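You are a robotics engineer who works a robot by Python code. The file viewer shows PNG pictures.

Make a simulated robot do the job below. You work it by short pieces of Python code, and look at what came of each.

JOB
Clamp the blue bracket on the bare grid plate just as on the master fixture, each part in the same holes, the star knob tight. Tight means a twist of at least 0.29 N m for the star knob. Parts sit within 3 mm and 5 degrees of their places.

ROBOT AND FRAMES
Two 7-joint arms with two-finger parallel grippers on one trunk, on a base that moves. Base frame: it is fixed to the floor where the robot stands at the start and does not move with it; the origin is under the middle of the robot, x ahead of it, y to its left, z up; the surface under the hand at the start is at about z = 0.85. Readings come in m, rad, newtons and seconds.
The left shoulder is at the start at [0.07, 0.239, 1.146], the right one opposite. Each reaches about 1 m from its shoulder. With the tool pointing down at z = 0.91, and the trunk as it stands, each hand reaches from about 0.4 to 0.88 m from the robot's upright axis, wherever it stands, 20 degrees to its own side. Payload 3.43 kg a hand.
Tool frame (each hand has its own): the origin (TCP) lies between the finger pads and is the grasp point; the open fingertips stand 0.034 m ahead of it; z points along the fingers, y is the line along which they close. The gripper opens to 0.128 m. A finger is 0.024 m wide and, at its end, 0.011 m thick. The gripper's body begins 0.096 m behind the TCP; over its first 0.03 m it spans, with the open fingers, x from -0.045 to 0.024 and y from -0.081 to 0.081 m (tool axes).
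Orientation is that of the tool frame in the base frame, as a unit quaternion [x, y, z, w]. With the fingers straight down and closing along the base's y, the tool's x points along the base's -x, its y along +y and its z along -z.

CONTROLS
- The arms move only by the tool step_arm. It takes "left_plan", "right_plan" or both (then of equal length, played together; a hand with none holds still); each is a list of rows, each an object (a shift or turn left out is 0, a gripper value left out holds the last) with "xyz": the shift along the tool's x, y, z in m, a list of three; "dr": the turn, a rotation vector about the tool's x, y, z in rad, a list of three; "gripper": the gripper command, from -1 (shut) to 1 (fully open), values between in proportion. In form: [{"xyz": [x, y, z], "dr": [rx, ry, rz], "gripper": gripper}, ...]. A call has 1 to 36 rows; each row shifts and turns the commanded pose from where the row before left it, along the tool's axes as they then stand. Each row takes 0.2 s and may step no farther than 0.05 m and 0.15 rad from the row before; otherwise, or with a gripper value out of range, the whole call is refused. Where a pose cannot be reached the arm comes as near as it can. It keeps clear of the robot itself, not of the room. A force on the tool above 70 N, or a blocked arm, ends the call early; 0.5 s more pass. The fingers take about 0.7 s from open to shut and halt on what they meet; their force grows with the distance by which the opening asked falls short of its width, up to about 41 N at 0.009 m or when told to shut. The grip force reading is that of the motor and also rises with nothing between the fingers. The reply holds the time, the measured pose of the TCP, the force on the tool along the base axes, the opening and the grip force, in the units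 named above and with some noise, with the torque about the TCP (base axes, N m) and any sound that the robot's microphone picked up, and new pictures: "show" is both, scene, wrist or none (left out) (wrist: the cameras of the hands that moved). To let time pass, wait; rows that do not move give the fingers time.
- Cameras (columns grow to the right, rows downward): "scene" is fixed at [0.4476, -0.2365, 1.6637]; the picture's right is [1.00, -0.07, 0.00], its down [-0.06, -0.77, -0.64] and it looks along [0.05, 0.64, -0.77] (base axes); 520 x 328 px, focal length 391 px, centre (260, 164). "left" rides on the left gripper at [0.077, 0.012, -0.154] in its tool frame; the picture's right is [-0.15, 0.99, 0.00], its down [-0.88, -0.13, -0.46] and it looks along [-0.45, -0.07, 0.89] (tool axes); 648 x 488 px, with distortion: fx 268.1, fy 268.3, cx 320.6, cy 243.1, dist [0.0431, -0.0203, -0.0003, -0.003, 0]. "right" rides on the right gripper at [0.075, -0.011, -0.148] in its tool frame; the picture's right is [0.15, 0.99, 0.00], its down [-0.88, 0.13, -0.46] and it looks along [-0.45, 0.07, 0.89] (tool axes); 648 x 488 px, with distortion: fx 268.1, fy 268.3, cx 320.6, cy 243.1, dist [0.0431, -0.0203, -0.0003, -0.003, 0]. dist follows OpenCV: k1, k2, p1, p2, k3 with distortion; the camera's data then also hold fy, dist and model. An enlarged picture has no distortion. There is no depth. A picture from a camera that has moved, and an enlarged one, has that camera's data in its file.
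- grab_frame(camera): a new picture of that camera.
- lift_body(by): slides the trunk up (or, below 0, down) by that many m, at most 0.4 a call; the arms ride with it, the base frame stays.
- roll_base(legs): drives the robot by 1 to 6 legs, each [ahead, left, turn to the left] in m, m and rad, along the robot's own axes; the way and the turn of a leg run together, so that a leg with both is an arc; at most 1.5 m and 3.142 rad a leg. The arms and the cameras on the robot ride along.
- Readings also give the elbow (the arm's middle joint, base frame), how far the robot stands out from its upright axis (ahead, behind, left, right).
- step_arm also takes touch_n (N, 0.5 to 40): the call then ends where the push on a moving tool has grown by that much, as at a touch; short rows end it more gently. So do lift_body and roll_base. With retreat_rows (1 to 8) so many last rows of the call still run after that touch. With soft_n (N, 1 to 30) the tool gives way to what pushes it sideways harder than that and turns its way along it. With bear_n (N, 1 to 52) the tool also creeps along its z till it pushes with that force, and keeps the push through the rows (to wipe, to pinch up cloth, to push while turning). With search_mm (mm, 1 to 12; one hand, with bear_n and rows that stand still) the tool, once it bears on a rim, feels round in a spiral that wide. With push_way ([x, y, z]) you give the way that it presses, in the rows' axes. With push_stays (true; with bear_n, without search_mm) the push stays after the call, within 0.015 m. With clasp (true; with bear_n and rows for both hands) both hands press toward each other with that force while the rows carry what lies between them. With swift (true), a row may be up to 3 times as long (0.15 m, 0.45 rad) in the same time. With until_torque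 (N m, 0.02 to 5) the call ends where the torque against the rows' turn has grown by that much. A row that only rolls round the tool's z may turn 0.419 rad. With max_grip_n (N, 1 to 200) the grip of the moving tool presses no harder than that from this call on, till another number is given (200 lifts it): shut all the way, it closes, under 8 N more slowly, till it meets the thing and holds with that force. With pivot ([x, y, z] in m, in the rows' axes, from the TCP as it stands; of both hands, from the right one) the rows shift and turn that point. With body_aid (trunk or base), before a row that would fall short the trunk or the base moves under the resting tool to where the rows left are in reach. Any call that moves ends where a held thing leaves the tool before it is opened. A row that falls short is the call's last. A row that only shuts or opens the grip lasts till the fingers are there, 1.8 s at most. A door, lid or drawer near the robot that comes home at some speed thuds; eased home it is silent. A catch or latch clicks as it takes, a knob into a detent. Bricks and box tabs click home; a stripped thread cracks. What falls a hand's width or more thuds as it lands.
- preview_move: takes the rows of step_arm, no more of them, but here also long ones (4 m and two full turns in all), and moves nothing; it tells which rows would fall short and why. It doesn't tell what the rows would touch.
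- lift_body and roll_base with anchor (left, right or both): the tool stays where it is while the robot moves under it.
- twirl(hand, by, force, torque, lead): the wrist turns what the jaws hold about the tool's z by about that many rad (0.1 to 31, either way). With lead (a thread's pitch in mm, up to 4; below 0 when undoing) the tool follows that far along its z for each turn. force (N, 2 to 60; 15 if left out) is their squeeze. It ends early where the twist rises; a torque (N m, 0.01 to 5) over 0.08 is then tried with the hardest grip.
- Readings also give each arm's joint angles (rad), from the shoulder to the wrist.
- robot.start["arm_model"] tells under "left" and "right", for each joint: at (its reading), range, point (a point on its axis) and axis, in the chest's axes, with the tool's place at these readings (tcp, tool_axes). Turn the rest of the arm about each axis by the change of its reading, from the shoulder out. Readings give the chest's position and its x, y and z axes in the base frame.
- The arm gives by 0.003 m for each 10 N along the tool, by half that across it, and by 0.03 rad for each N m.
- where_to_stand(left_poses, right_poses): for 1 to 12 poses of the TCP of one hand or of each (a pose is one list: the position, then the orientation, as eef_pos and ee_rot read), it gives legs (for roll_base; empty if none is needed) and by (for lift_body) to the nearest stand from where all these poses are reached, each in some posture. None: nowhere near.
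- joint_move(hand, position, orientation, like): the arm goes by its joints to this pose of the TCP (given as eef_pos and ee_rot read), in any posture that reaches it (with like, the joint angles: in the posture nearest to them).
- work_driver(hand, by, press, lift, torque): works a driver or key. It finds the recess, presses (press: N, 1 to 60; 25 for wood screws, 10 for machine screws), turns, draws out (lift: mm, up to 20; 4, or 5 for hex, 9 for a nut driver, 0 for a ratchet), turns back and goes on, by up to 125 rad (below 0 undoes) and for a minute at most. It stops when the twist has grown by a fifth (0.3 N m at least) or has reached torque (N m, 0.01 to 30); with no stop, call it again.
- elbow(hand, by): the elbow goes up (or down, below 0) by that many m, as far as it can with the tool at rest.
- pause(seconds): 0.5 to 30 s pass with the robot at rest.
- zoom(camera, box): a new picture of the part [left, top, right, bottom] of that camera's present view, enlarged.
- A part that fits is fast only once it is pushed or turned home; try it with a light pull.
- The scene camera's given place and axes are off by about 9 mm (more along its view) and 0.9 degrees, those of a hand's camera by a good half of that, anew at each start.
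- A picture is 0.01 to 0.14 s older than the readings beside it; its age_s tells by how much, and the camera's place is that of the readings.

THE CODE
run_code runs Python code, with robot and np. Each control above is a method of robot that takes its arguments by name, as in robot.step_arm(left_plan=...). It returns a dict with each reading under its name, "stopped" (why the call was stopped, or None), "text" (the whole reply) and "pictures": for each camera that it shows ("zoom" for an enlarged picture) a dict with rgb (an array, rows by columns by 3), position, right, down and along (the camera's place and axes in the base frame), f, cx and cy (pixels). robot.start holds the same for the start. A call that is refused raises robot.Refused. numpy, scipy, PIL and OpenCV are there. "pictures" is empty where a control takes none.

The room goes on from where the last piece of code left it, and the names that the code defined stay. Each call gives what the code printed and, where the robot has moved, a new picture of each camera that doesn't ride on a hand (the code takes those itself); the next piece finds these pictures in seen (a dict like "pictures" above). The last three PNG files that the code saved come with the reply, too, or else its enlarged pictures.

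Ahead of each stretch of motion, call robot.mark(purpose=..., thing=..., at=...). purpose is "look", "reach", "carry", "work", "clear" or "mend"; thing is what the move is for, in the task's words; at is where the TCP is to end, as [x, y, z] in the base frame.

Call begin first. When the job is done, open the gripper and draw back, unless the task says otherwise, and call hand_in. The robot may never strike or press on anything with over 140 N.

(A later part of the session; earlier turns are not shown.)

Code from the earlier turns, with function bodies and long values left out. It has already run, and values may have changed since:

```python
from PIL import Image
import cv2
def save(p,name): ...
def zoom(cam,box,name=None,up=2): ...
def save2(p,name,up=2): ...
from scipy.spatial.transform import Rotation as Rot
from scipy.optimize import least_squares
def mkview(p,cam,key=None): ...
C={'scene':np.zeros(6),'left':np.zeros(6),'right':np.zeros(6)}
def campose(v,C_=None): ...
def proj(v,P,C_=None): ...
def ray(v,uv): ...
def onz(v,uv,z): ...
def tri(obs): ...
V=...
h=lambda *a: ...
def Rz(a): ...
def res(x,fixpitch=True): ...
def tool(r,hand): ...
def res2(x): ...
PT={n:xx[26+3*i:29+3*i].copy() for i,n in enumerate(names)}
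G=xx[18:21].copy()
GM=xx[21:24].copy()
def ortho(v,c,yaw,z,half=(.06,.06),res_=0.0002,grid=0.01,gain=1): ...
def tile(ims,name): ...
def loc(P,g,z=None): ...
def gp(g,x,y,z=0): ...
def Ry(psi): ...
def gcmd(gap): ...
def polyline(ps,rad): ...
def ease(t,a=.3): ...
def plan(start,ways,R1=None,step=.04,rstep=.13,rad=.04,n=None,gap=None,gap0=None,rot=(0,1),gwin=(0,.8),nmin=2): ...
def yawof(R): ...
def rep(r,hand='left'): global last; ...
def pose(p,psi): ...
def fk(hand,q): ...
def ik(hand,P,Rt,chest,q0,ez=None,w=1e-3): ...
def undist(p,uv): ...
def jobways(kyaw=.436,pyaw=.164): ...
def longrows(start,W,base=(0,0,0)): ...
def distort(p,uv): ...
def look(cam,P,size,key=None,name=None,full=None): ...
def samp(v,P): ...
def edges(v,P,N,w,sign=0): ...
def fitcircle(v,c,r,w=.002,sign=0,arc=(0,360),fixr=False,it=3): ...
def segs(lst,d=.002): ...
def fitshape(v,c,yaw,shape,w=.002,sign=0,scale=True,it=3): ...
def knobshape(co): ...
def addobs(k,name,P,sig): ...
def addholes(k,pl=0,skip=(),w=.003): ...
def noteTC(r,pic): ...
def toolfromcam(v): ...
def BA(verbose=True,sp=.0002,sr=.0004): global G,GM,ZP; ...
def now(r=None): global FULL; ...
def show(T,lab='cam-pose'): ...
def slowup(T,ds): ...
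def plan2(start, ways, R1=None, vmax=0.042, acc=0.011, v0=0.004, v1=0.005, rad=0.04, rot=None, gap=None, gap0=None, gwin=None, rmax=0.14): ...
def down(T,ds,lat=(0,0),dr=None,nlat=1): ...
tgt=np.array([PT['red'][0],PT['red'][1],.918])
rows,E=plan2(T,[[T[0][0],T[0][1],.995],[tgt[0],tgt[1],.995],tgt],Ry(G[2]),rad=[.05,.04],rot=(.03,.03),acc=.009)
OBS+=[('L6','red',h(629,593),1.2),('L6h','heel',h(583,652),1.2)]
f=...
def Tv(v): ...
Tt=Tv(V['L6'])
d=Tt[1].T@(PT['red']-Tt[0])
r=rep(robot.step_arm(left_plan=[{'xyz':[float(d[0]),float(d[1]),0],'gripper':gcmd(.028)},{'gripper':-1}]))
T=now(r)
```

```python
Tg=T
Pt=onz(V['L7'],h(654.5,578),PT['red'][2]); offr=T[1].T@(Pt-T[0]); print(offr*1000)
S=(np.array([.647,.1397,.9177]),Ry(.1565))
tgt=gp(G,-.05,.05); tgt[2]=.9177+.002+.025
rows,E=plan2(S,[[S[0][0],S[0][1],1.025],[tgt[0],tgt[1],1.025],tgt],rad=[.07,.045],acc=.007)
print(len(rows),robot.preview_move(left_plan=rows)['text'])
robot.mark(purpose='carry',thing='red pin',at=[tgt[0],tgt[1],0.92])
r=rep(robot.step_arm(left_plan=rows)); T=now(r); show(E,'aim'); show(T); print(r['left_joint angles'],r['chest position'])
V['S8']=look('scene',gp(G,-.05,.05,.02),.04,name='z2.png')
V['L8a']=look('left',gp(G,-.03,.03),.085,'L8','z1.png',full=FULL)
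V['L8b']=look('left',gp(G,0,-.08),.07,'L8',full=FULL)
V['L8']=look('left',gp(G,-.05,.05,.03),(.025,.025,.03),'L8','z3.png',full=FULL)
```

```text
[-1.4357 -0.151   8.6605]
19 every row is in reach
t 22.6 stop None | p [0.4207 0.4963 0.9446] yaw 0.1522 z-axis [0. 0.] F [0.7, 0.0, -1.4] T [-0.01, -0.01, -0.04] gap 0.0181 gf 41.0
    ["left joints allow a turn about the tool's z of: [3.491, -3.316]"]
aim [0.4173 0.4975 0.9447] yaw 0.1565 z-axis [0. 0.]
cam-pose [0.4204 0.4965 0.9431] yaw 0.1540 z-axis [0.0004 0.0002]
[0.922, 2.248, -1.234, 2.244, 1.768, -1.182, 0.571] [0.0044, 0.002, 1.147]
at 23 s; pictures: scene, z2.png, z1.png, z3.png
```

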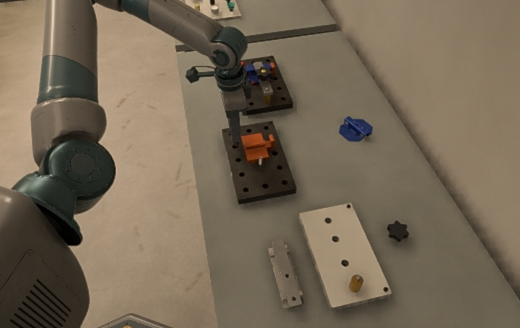

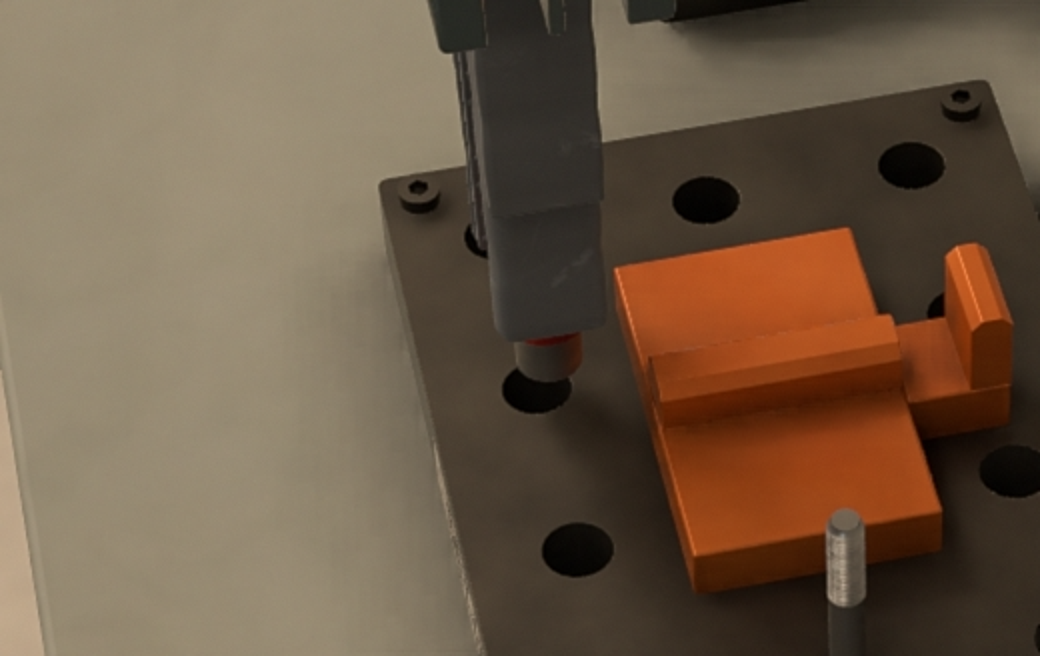

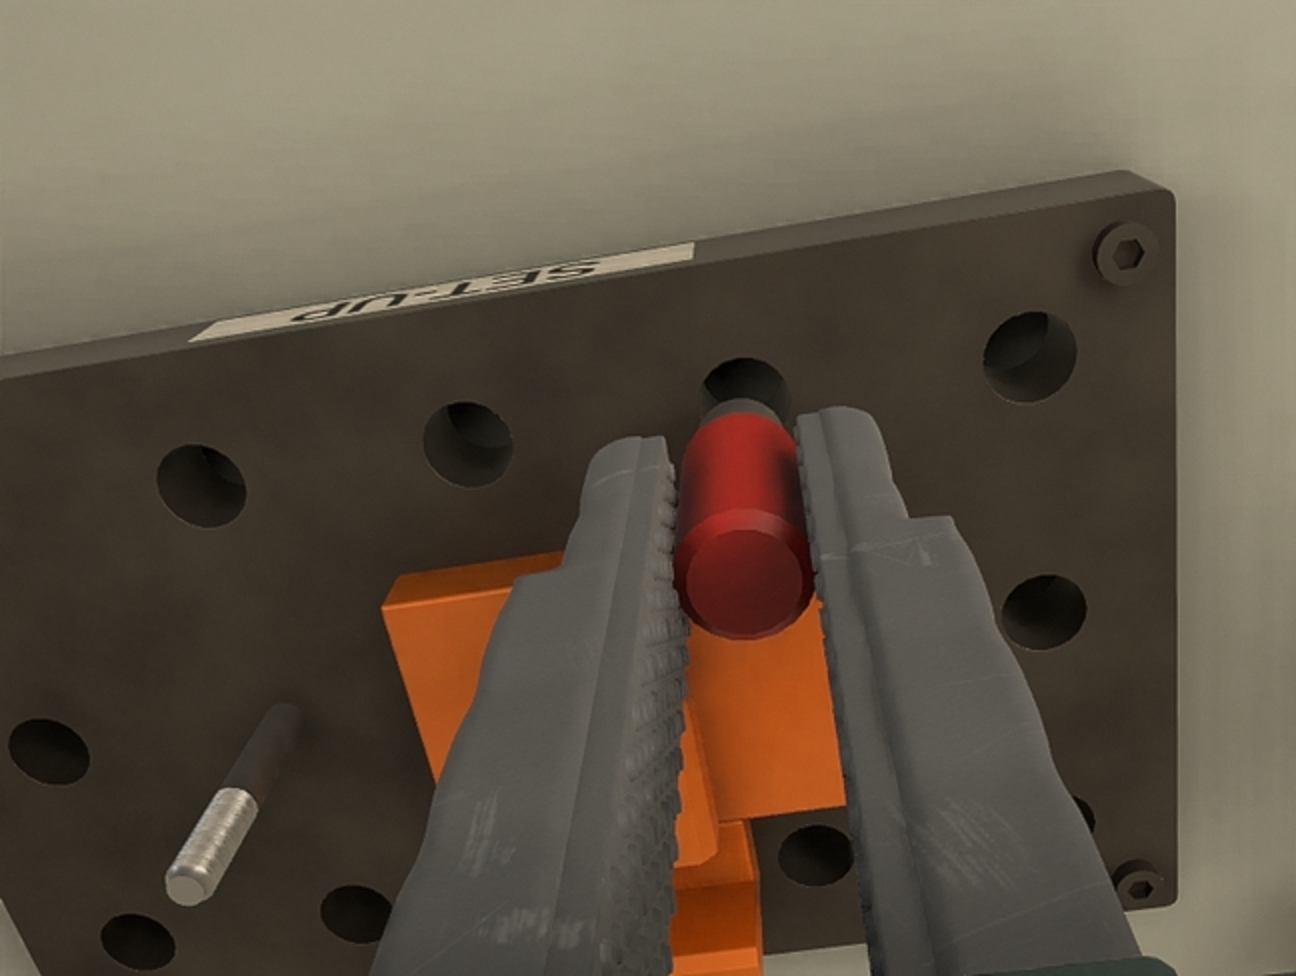

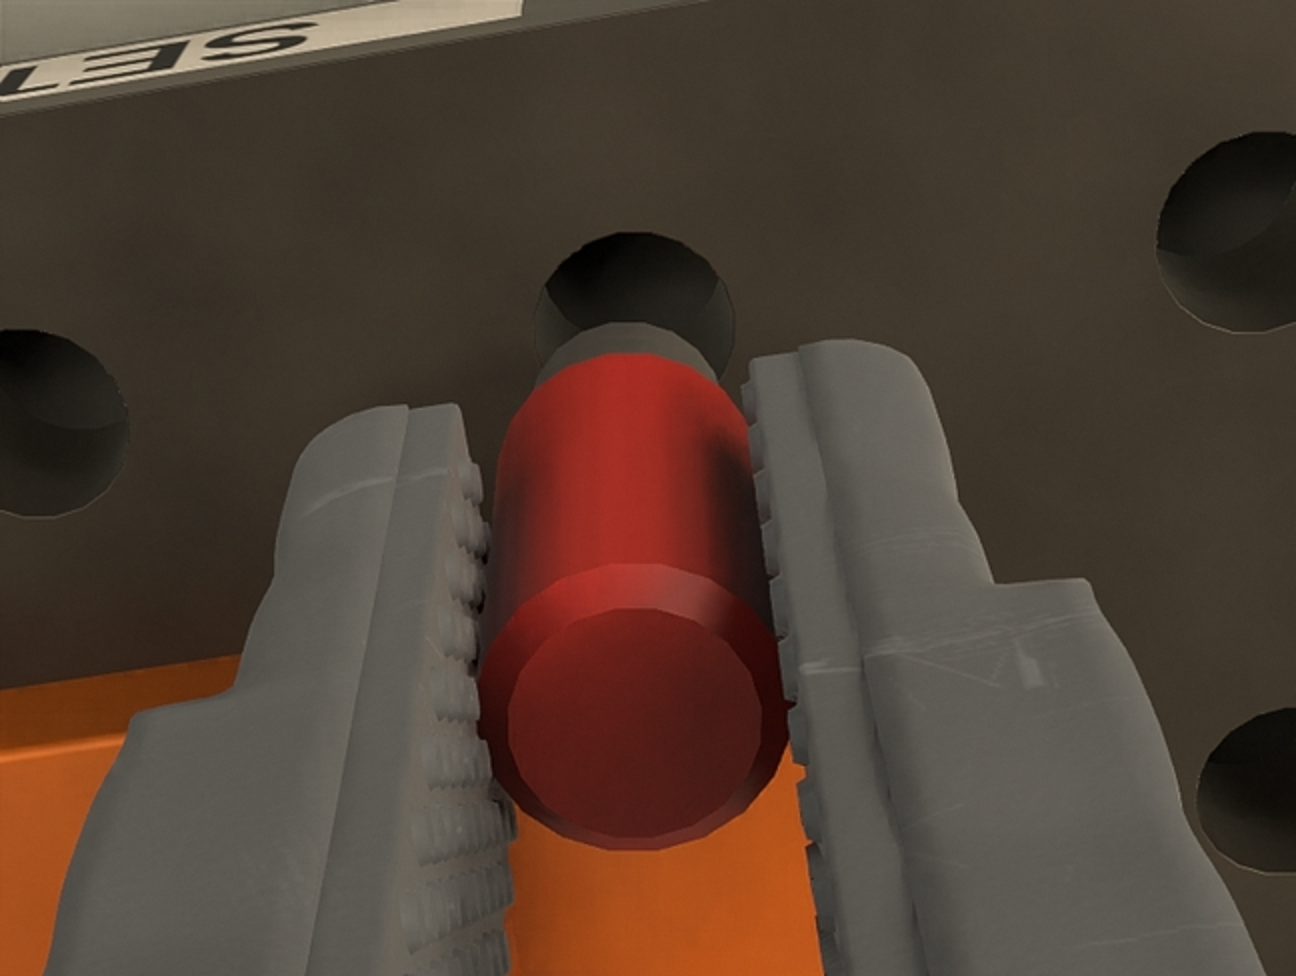

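```python
def localize(key,sp=.001,sr=.0012):
    ob=[o for o in OBS if V[o[0]]['key']==key]
    P=lambda n: gp((G,GM)[n[0]],(n[1]-1)*.05,(n[2]-2)*.05) if isinstance(n,tuple) else PT[n]
    def f(x):
        C_=dict(C); C_[key]=x
        return np.concatenate([x/([sp]*3+[sr]*3)]+[(proj(V[k],P(n),C_)[0]-uv)/s for k,n,uv,s in ob])
    s=least_squares(f,np.zeros(6),x_scale=.001,loss='soft_l1',f_scale=2); C[key]=s.x; print(key,len(ob),'cost %.1f'%s.cost,np.round(1000*s.x,2))
print(addholes('L8a',skip=[(0,3)]),addholes('L8b'))
BA(sp=.0007,sr=.001)
Tt=Tv(V['L8']); show(Tt); print('TCP in plate',1000*loc(Tt[0],G))
ztop=Tt[0][2]-.0084
Pt=onz(V['L8'],h(635,723),ztop); print('pin top',1000*loc(Pt,G))
def overlay(v,curves,name,up=2):
    im=cv2.resize(v['rgb'],None,fx=up,fy=up,interpolation=cv2.INTER_CUBIC)
    for P in curves:
        for u in proj(v,P)*up-.5: cv2.circle(im,(int(round(u[0]*16)),int(round(u[1]*16))),12,(0,255,0),-1,cv2.LINE_AA,4)
    Image.fromarray(im).save(name)
def circ(c,r,n=48):
    t=np.linspace(0,2*np.pi,n,endpoint=False); return np.array(c)+r*np.stack([np.cos(t),np.sin(t),0*t],1)
cs=[circ(Pt,.0072),circ(Pt-[0,0,.003],.009),circ(Pt-[0,0,.042],.009),circ(Pt-[0,0,.055],.0075),circ(gp(G,-.05,.05),.008)]
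overlay(V['L8'],cs,'z1.png'); overlay(V['S8'],cs,'z2.png',3)
```

```text
8 6
cost 47.0 341
scene [  1.01  -2.1   13.     6.44 -15.29  -0.47]
left [-1.65  1.14 14.48 12.8  -8.71  3.98]
right [ -4.19   2.15 -14.91   1.27   8.05   4.57]
L1 [-0.08 -0.08  0.34 -0.94  1.2  -1.47]
L2 [ 0.19  0.99 -0.26 -0.44  0.19  0.88]
L4 [-0.54  0.03  0.39 -0.17 -0.09  0.31]
L5 [-0.92  0.37 -0.01  0.07  0.24 -0.17]
L6 [ 1.41 -1.4   0.2   0.34  0.36  0.06]
L8 [ 0.4   0.01 -1.17  0.66 -1.32  0.02]
left0 [ 0.04  0.08  0.41  0.57 -0.64  0.11]
G [0.4749 0.4561 0.1608] ZP 0.8691 tip [0.0341 0.0116] sd [0.0004 0.0003 0.0012 0.0007 0.0003 0.0012 0.0009]
{'strap1': [0.5277, 0.0676, 0.8731], 'strap2': [0.5197, 0.1169, 0.8731], 'brk': [0.7675, 0.556, 0.8683], 'knob': [0.7833, 0.2085, 0.8757], 'nest': [0.6341, 0.2237, 0.8808], 'red': [0.6475, 0.1397, 0.9091], 'heel': [0.6566, 0.0853, 0.917], 'stud': [0.4829, 0.4067, 0.9215], 'trayscrew': [0.6853, 0.2824, 0.8711]}
cam-pose [0.4198 0.4966 0.9441] yaw 0.1534 z-axis [-0.0002 -0.001 ]
TCP in plate [-47.93    48.8435  74.9845]
pin top [-46.619   48.7047  66.5845]
at 23 s; pictures: z1.png, z2.png
```

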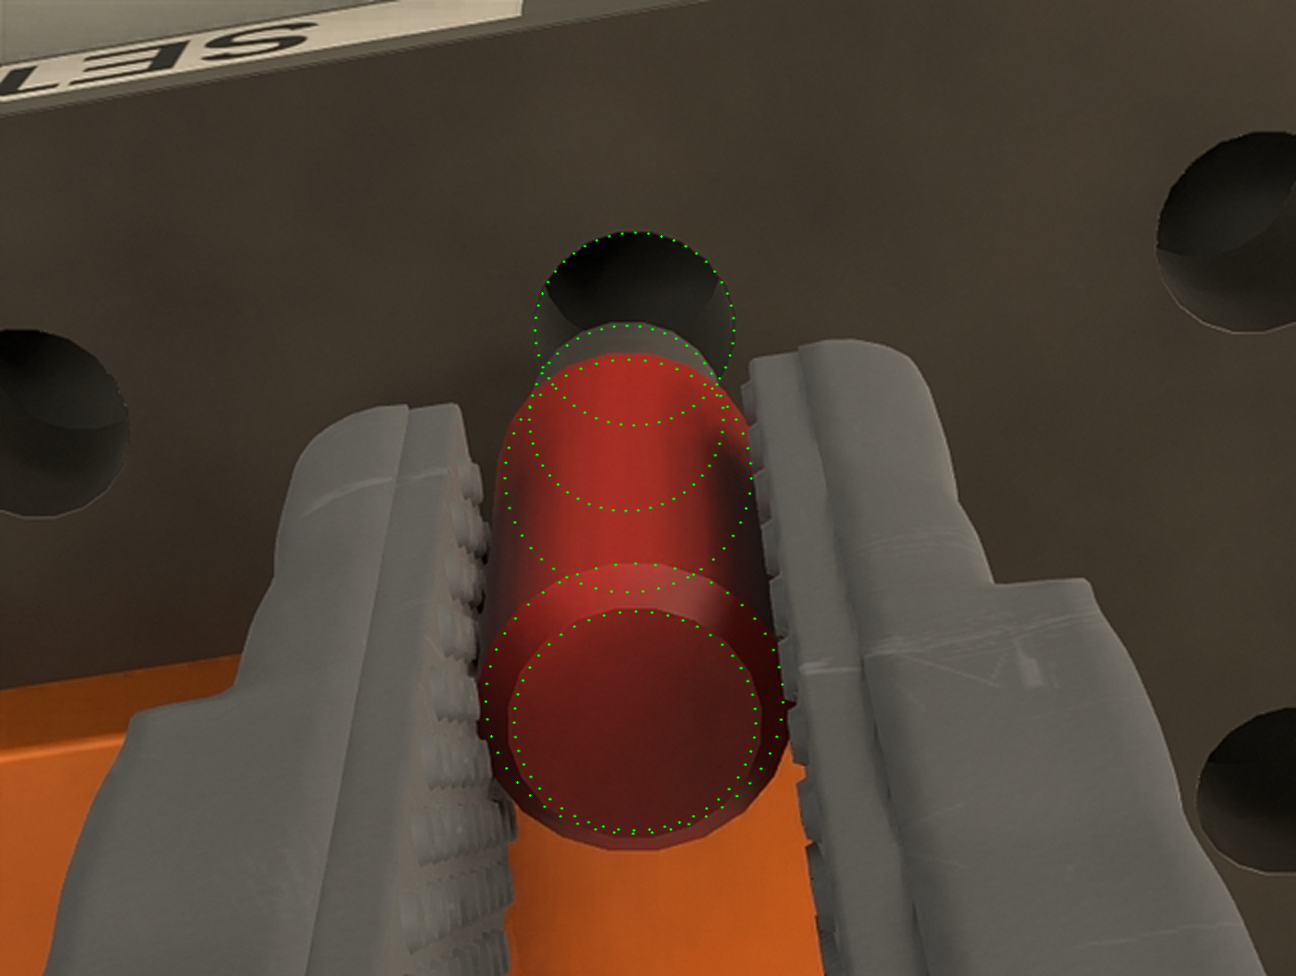

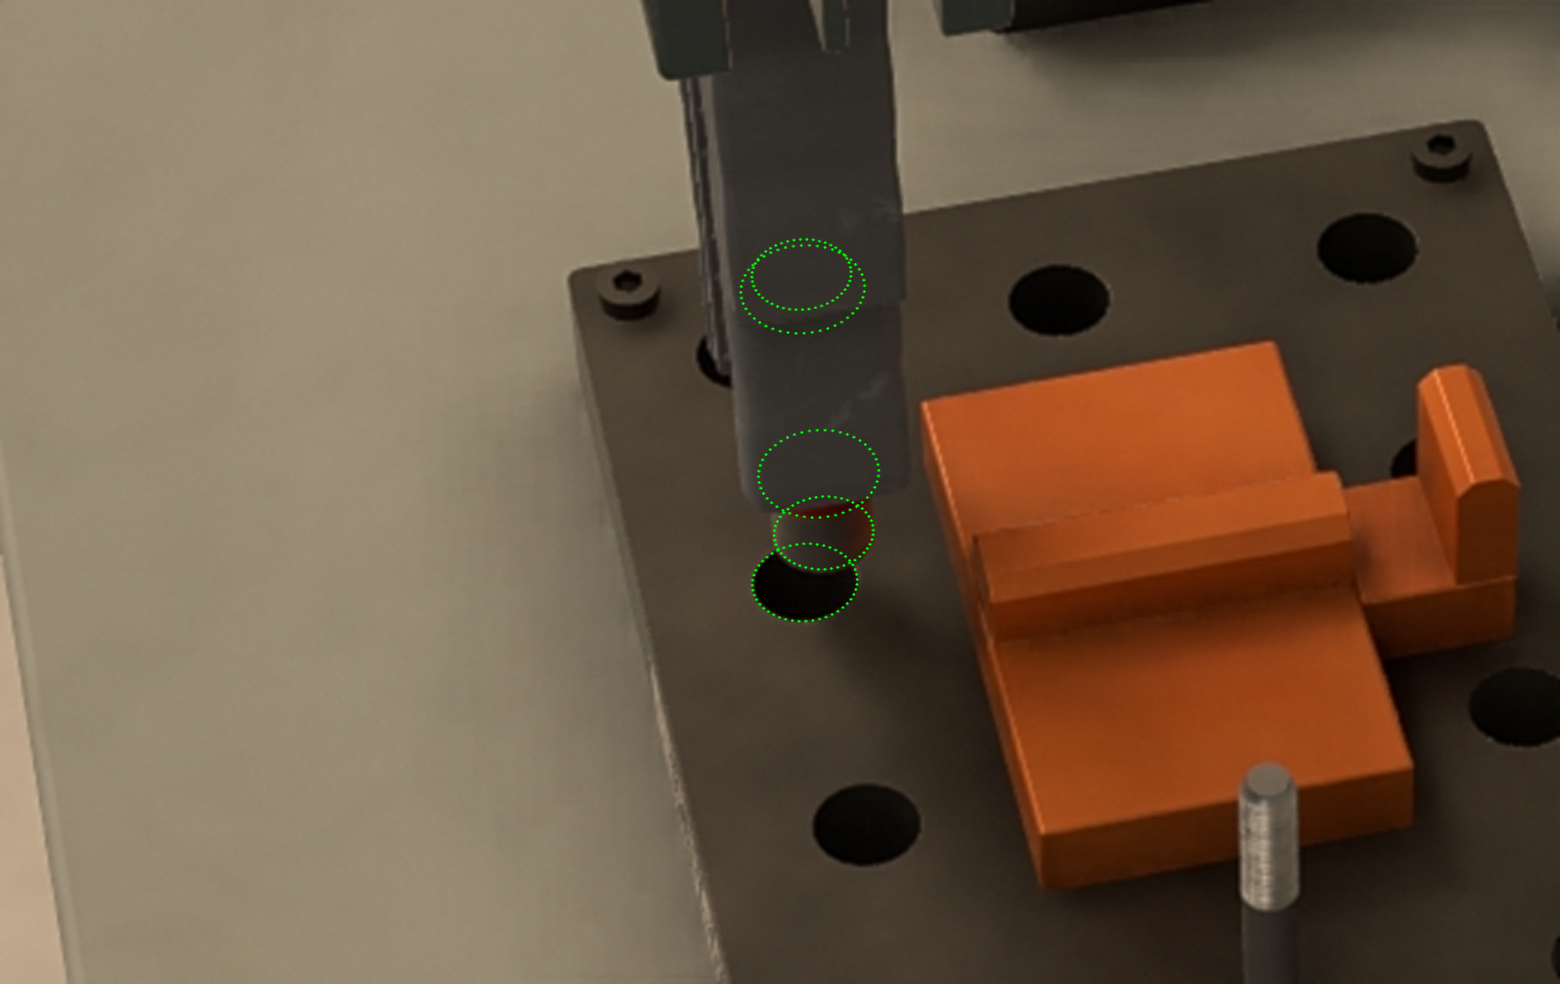

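```python
lat=(Rz(G[2])@np.array([-.0033,.0013,0]))[:2]
robot.mark(purpose='carry',thing='red pin',at=[T[0][0]+lat[0],T[0][1]+lat[1],0.9195])
r=rep(robot.step_arm(left_plan=down((T[0],Ry(.154)),[.002,.002,.003,.004,.004,.004,.003,.002,.002,.002,.001],lat=lat,nlat=2),touch_n=8)); T=now(r); show(T)
V['S9']=look('scene',gp(G,-.05,.05,.02),.04,name='z2.png')
V['L9a']=look('left',gp(G,-.03,.03),.085,'L9','z1.png',full=FULL)
addholes('L9a',skip=[(0,3)]); localize('L9'); Tt=Tv(V['L9a']); show(Tt); print('TCP in plate',1000*loc(Tt[0],G))
```

```text
t 24.9 stop None | p [0.4157 0.4981 0.9195] yaw 0.1542 z-axis [ 0.0021 -0.0018] F [1.3, -1.1, 6.0] T [-0.05, -0.03, -0.01] gap 0.0181 gf 41.1
    ["left joints allow a turn about the tool's z of: [3.491, -2.443]"]
cam-pose [0.4157 0.4986 0.9212] yaw 0.1540 z-axis [ 0.0046 -0.003 ]
L9 7 cost 4.5 [-0.63 -0.82  1.77  1.95 -0.55  0.19]
cam-pose [0.4155 0.4979 0.9191] yaw 0.1536 z-axis [ 0.0027 -0.0035]
TCP in plate [-51.9702  50.7496  49.975 ]
at 25 s; pictures: scene, z2.png, z1.png
```

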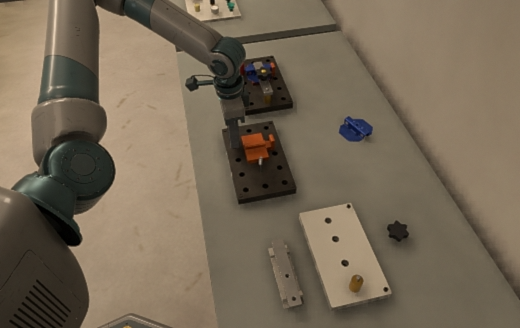

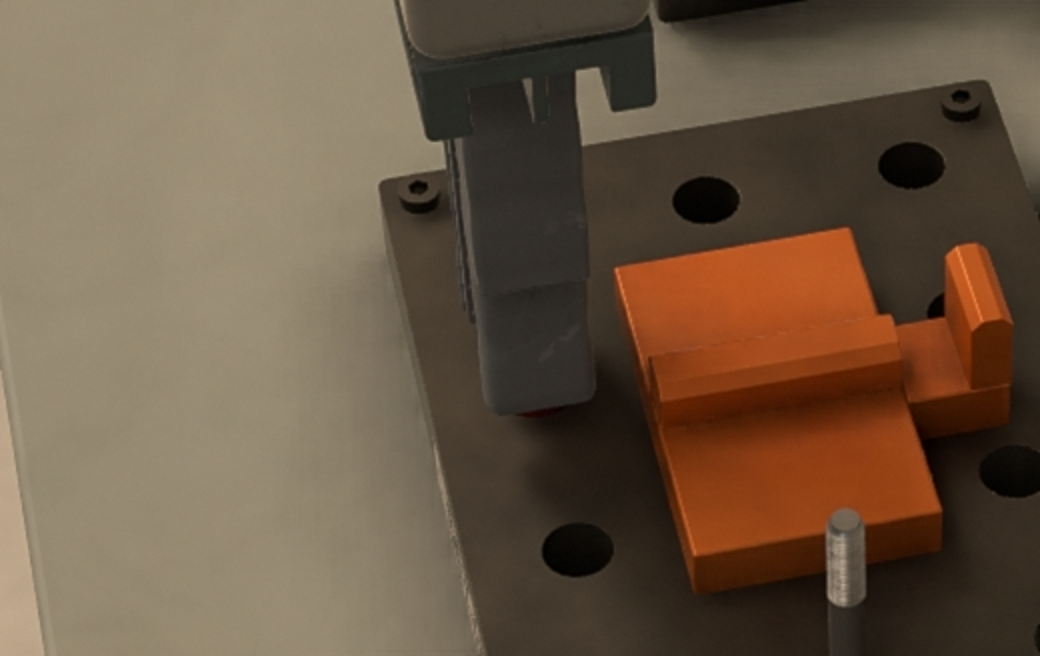

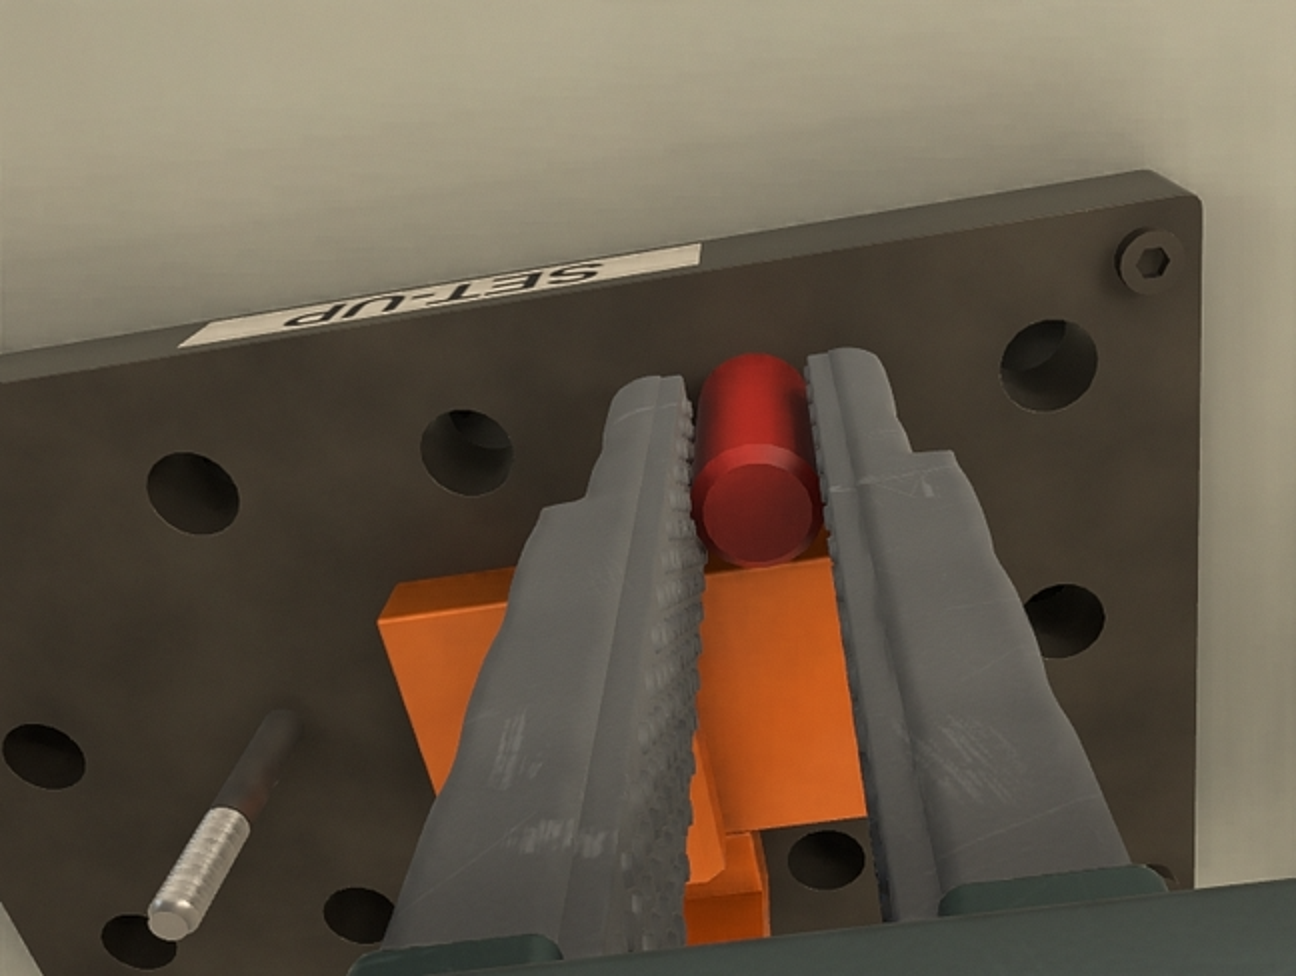

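```python
def est(r,T):
    p,R=tool(r,'left'); return (p+T[0])/2
robot.mark(purpose='clear',thing='red pin',at=T[0].tolist())
r=rep(robot.step_arm(left_plan=[{'xyz':[0,0,-.003],'gripper':gcmd(.038)},{'gripper':gcmd(.038)}])); T=now(r)
assert r['left_finger_gap']>.03
S=(est(r,T),Ry(.154))
tgt=np.array([PT['heel'][0],PT['heel'][1],.913])
rows,E=plan2(S,[[S[0][0],S[0][1],.995],[tgt[0],tgt[1],.995],tgt],rad=[.045,.035],acc=.009)
print(len(rows),robot.preview_move(left_plan=rows)['text'])
robot.mark(purpose='reach',thing='yellow heel post',at=tgt.tolist())
r=rep(robot.step_arm(left_plan=rows)); T=now(r); show(E,'aim'); show(T); print(r['left_joint angles'],r['chest position'])
V['L10']=look('left',PT['heel']-[0,0,.02],(.03,.03,.02),'L10','z1.png',full=FULL)
V['S10']=look('scene',gp(G,0,.025,.015),.06,name='z2.png')
```

```text
t 25.7 stop None | p [0.4157 0.4984 0.9195] yaw 0.1522 z-axis [0.0015 0.0061] F [0.3, -0.2, 0.1] T [0.0, -0.01, 0.0] gap 0.0381 gf 0.2
    ["left joints allow a turn about the tool's z of: [3.491, -2.443]"]
19 every row is in reach
t 30.2 stop None | p [0.6582 0.0861 0.9118] yaw 0.1522 z-axis [0.0015 0.0061] F [-0.5, -1.1, 0.1] T [0.0, 0.01, 0.03] gap 0.0381 gf 0.1
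    ["left joints allow a turn about the tool's z of: [4.363, -1.571]"]
aim [0.6566 0.0853 0.913 ] yaw 0.1540 z-axis [0. 0.]
cam-pose [0.6574 0.0869 0.9118] yaw 0.1541 z-axis [0.0009 0.0059]
[1.415, 0.958, -1.342, 1.887, 1.51, -1.696, 1.459] [0.0054, -0.0001, 1.1463]
at 30 s; pictures: scene, z1.png, z2.png
```

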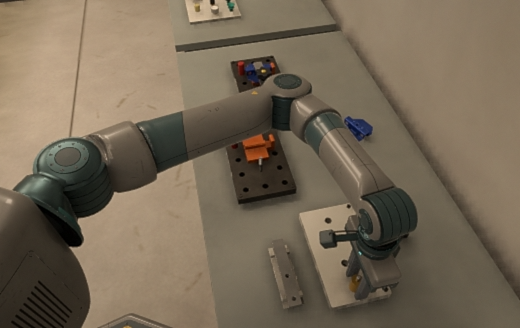

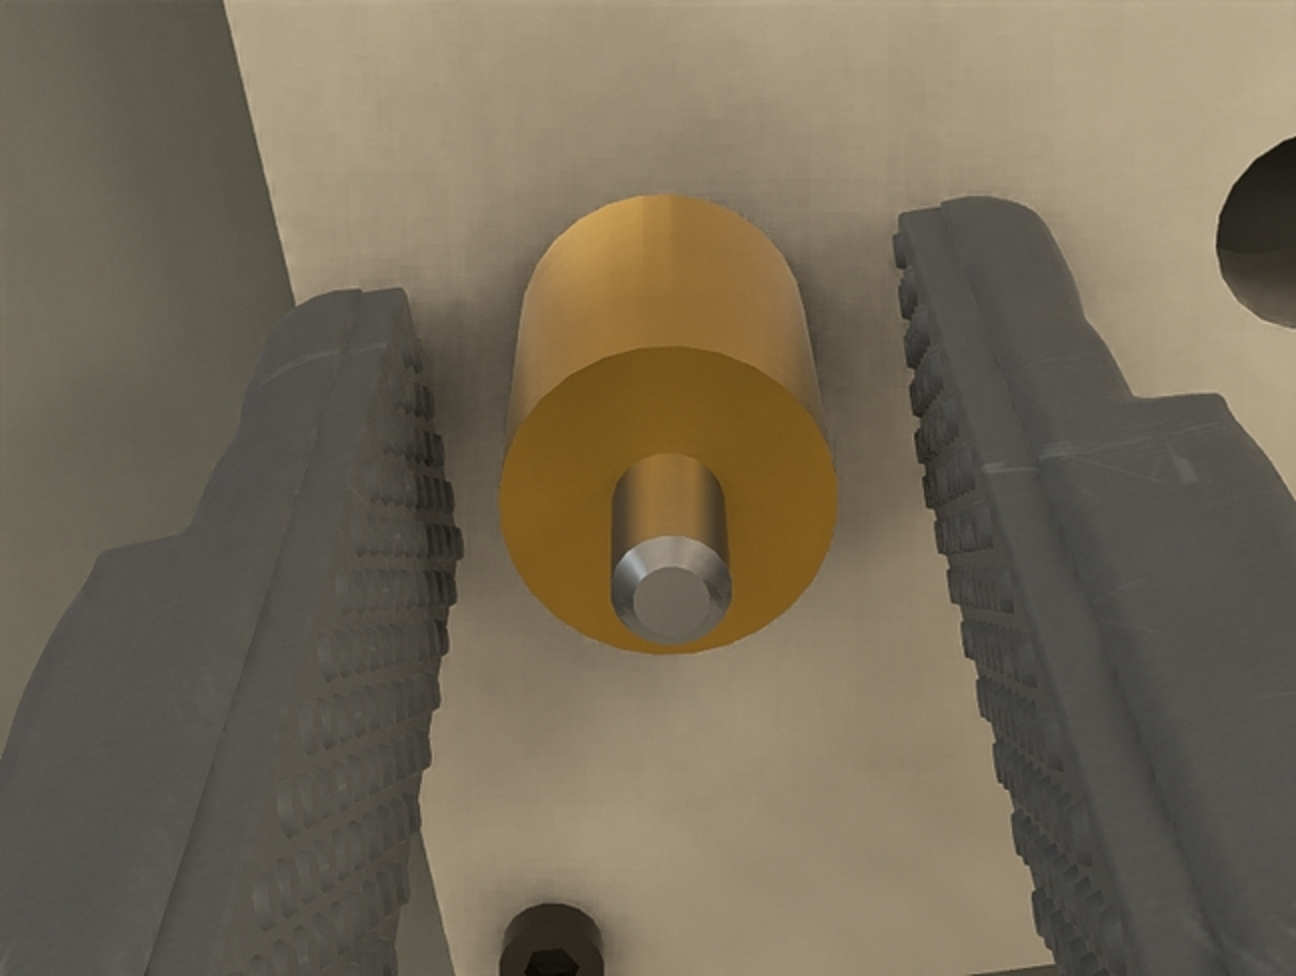

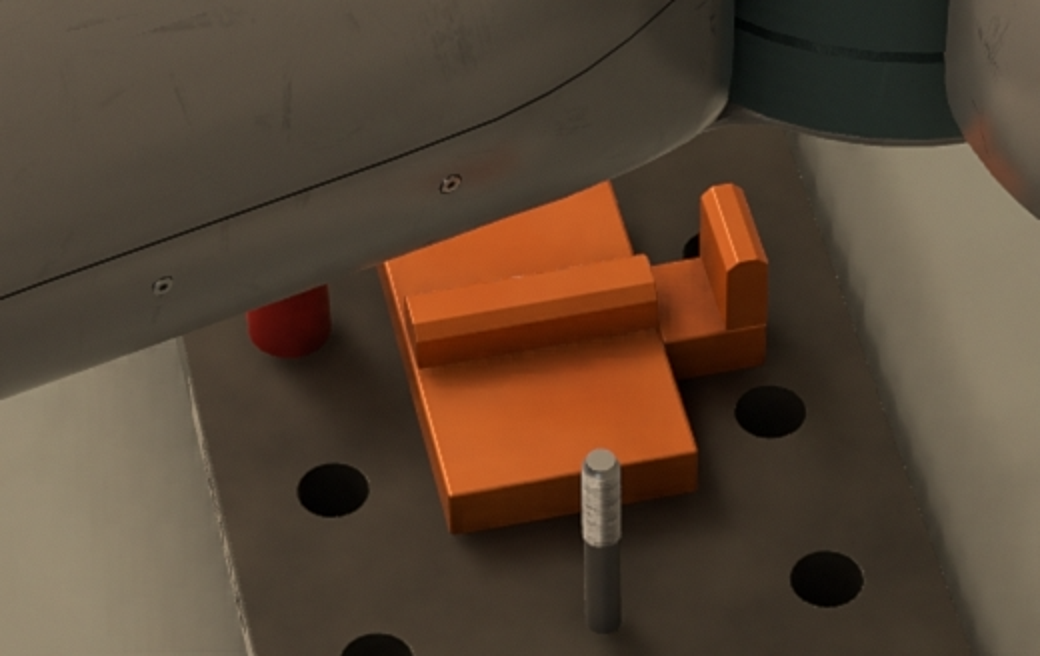

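```python
Pt=onz(V['L10'],h(672,601),PT['heel'][2]); Pm=Pt-[0,0,.025]; d=T[1].T@(Pm-T[0]); print(1000*d)
f=fitcircle(V['L10'],Pt-[0,0,.016],.012,.0015); print(f,1000*(f[0]-Pt))
assert np.linalg.norm(d[:2])<.004
def level(R): return np.array([-R[1,2],R[0,2],0])
robot.mark(purpose='reach',thing='yellow heel post',at=[PT['heel'][0],PT['heel'][1],.912])
r=rep(robot.step_arm(left_plan=[{'xyz':[float(d[0]),float(d[1]),0],'dr':(T[1].T@level(T[1])*.7).tolist(),'gripper':gcmd(.032)},{'gripper':-1}])); T=now(r); show(T)
V['L11']=look('left',PT['heel']-[0,0,.02],(.03,.03,.02),'L11','z1.png',full=FULL)
f=fitcircle(V['L11'],PT['heel']-[0,0,.016],.012,.002); offh=T[1].T@(f[0]-T[0]); print(f,1000*offh)
assert .021<r['left_finger_gap']<.026 and np.linalg.norm(r['left_ft_force'][:2])<6
Tg=T; S=(est(r,T),Ry(.1535))
tgt=gp(G,0,-.1)-S[1]@[offh[0],0,0]; tgt[2]=S[0][2]+.002+.025
rows,E=plan2(S,[[S[0][0],S[0][1],.985],[tgt[0],tgt[1],.985],tgt],rad=[.045,.035],acc=.007)
print(len(rows),robot.preview_move(left_plan=rows)['text'])
robot.mark(purpose='carry',thing='yellow heel post',at=[tgt[0],tgt[1],0.914])
r=rep(robot.step_arm(left_plan=rows)); T=now(r); show(E,'aim'); show(T); print(r['left_joint angles'],r['left_elbow'])
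V['S12']=look('scene',gp(G,0,-.1,.02),.04,name='z2.png')
V['L12a']=look('left',gp(G,0,-.06),.085,'L12','z1.png',full=FULL)
V['L12b']=look('left',gp(G,0,.04),.08,'L12',full=FULL)
V['L12']=look('left',gp(G,0,-.1,.035),(.025,.025,.035),'L12','z3.png',full=FULL)
print(addholes('L12a',skip=[(1,0)]),addholes('L12b',skip=[(0,3)])); localize('L12'); Tt=Tv(V['L12']); show(Tt); print('TCP in plate',1000*loc(Tt[0],G))
f=fitcircle(V['L12'],Tt[0]+Tt[1]@offh,.012,.002); print(f,1000*loc(f[0],G))
```

```text
[ 0.667  -0.3269 19.772 ]
(array([0.6572, 0.0866, 0.901 ]), np.float64(0.012106418662724347), np.float64(1.768883572088667e-05)) [  0.4291   0.0094 -16.    ]
t 30.8 stop None | p [0.6577 0.086  0.9117] yaw 0.1542 z-axis [ 0.0023 -0.0038] F [1.3, 0.0, 2.1] T [0.03, -0.02, -0.02] gap 0.023 gf 41.1
    ["left joints allow a turn about the tool's z of: [4.363, -1.571]"]
cam-pose [0.6572 0.0854 0.912 ] yaw 0.1537 z-axis [ 0.0023 -0.0044]
(array([0.6571, 0.0852, 0.901 ]), np.float64(0.012136613826545305), np.float64(2.8227987593144876e-05)) [ 0.1526 -0.1419 10.9561]
16 every row is in reach
t 34.4 stop None | p [0.4887 0.3576 0.9374] yaw 0.1542 z-axis [ 0.0003 -0.004 ] F [0.8, 0.4, -1.7] T [-0.04, 0.0, -0.02] gap 0.023 gf 41.8
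    ["left joints allow a turn about the tool's z of: [4.014, -1.92]"]
aim [0.4911 0.3574 0.9388] yaw 0.1535 z-axis [0. 0.]
cam-pose [0.4896 0.3596 0.9378] yaw 0.1526 z-axis [-0.0005 -0.0048]
[1.41, 1.796, -1.342, 2.342, 1.646, -1.592, 1.096] [0.2601, 0.6097, 1.1642]
6 7
L12 13 cost 9.4 [-1.69 -1.32  0.27  0.72  0.79 -1.12]
cam-pose [0.4885 0.358  0.9369] yaw 0.1539 z-axis [-0.0012 -0.0046]
TCP in plate [ -2.3372 -98.9356  67.7796]
(array([0.4885, 0.358 , 0.926 ]), np.float64(0.012140077142134581), np.float64(3.15229681566347e-05)) [ -2.3769 -99.0159  56.8245]
at 34 s; pictures: scene, z2.png, z1.png, z3.png
```

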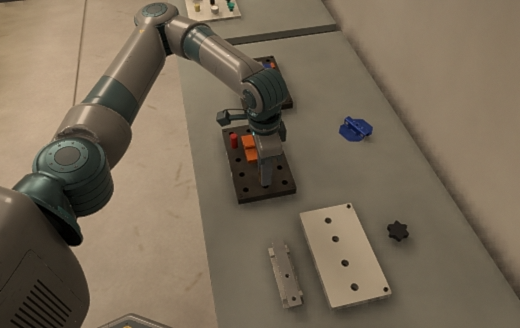

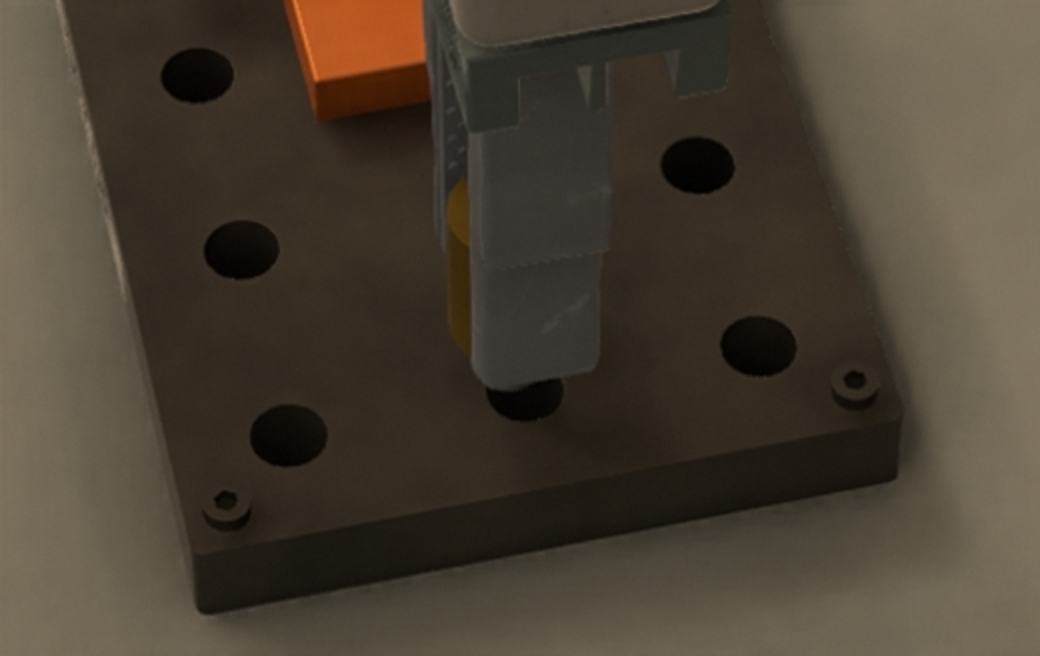

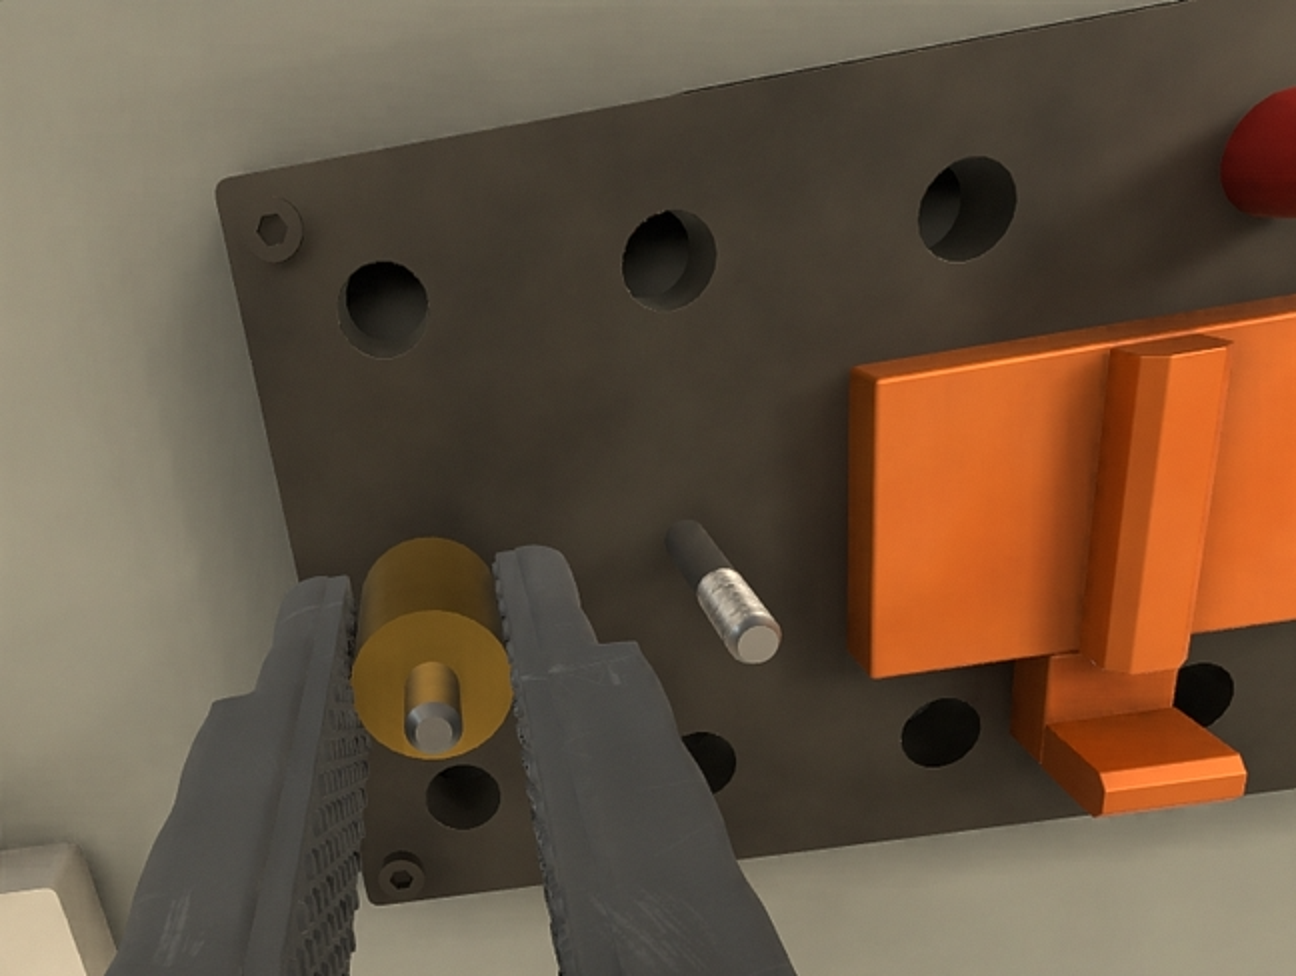

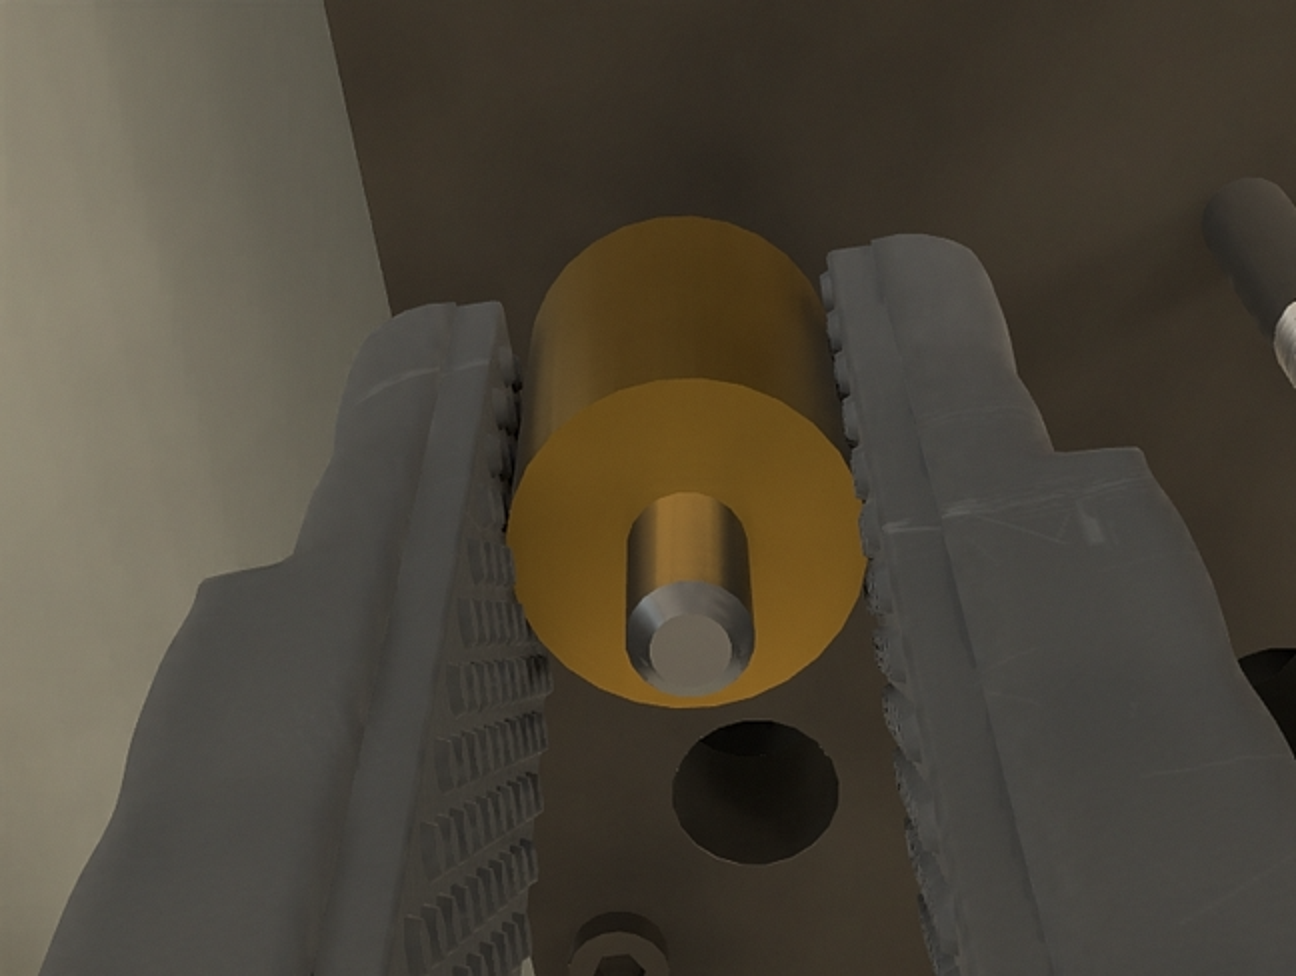

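```python
OBS.append(('L12a','stud',h(758,643),1.0))
lat=(Rz(G[2])@np.array([.0028,-.0008,0]))[:2]
robot.mark(purpose='carry',thing='yellow heel post',at=gp(G,0,-.1,.0447).tolist())
r=rep(robot.step_arm(left_plan=down((T[0],Ry(.154)),[.002,.002,.003,.004,.004,.004,.003,.002,.002,.001],lat=lat,nlat=2),touch_n=8)); T=now(r); show(T)
V['S13']=look('scene',gp(G,0,-.1,.02),.04,name='z2.png')
V['L13a']=look('left',gp(G,0,-.06),.085,'L13','z1.png',full=FULL)
addholes('L13a',skip=[(0,3),(1,0)]); localize('L13'); Tt=Tv(V['L13a']); show(Tt); print('TCP in plate',1000*loc(Tt[0],G))
```

```text
t 36.5 stop None | p [0.4916 0.3567 0.9122] yaw 0.1522 z-axis [-0.0018 -0.0021] F [-1.8, 0.9, 4.1] T [0.14, 0.05, 0.04] gap 0.023 gf 41.1
    ["left joints allow a turn about the tool's z of: [4.014, -1.92]"]
cam-pose [0.4918 0.3567 0.9143] yaw 0.1545 z-axis [-0.0022 -0.0007]
L13 6 cost 5.2 [ 0.26 -0.54  1.22  0.42 -0.22  0.24]
cam-pose [0.4918 0.357  0.913 ] yaw 0.1542 z-axis [-0.0026 -0.0008]
TCP in plate [   0.736  -100.5393   43.825 ]
at 37 s; pictures: scene, z2.png, z1.png
```

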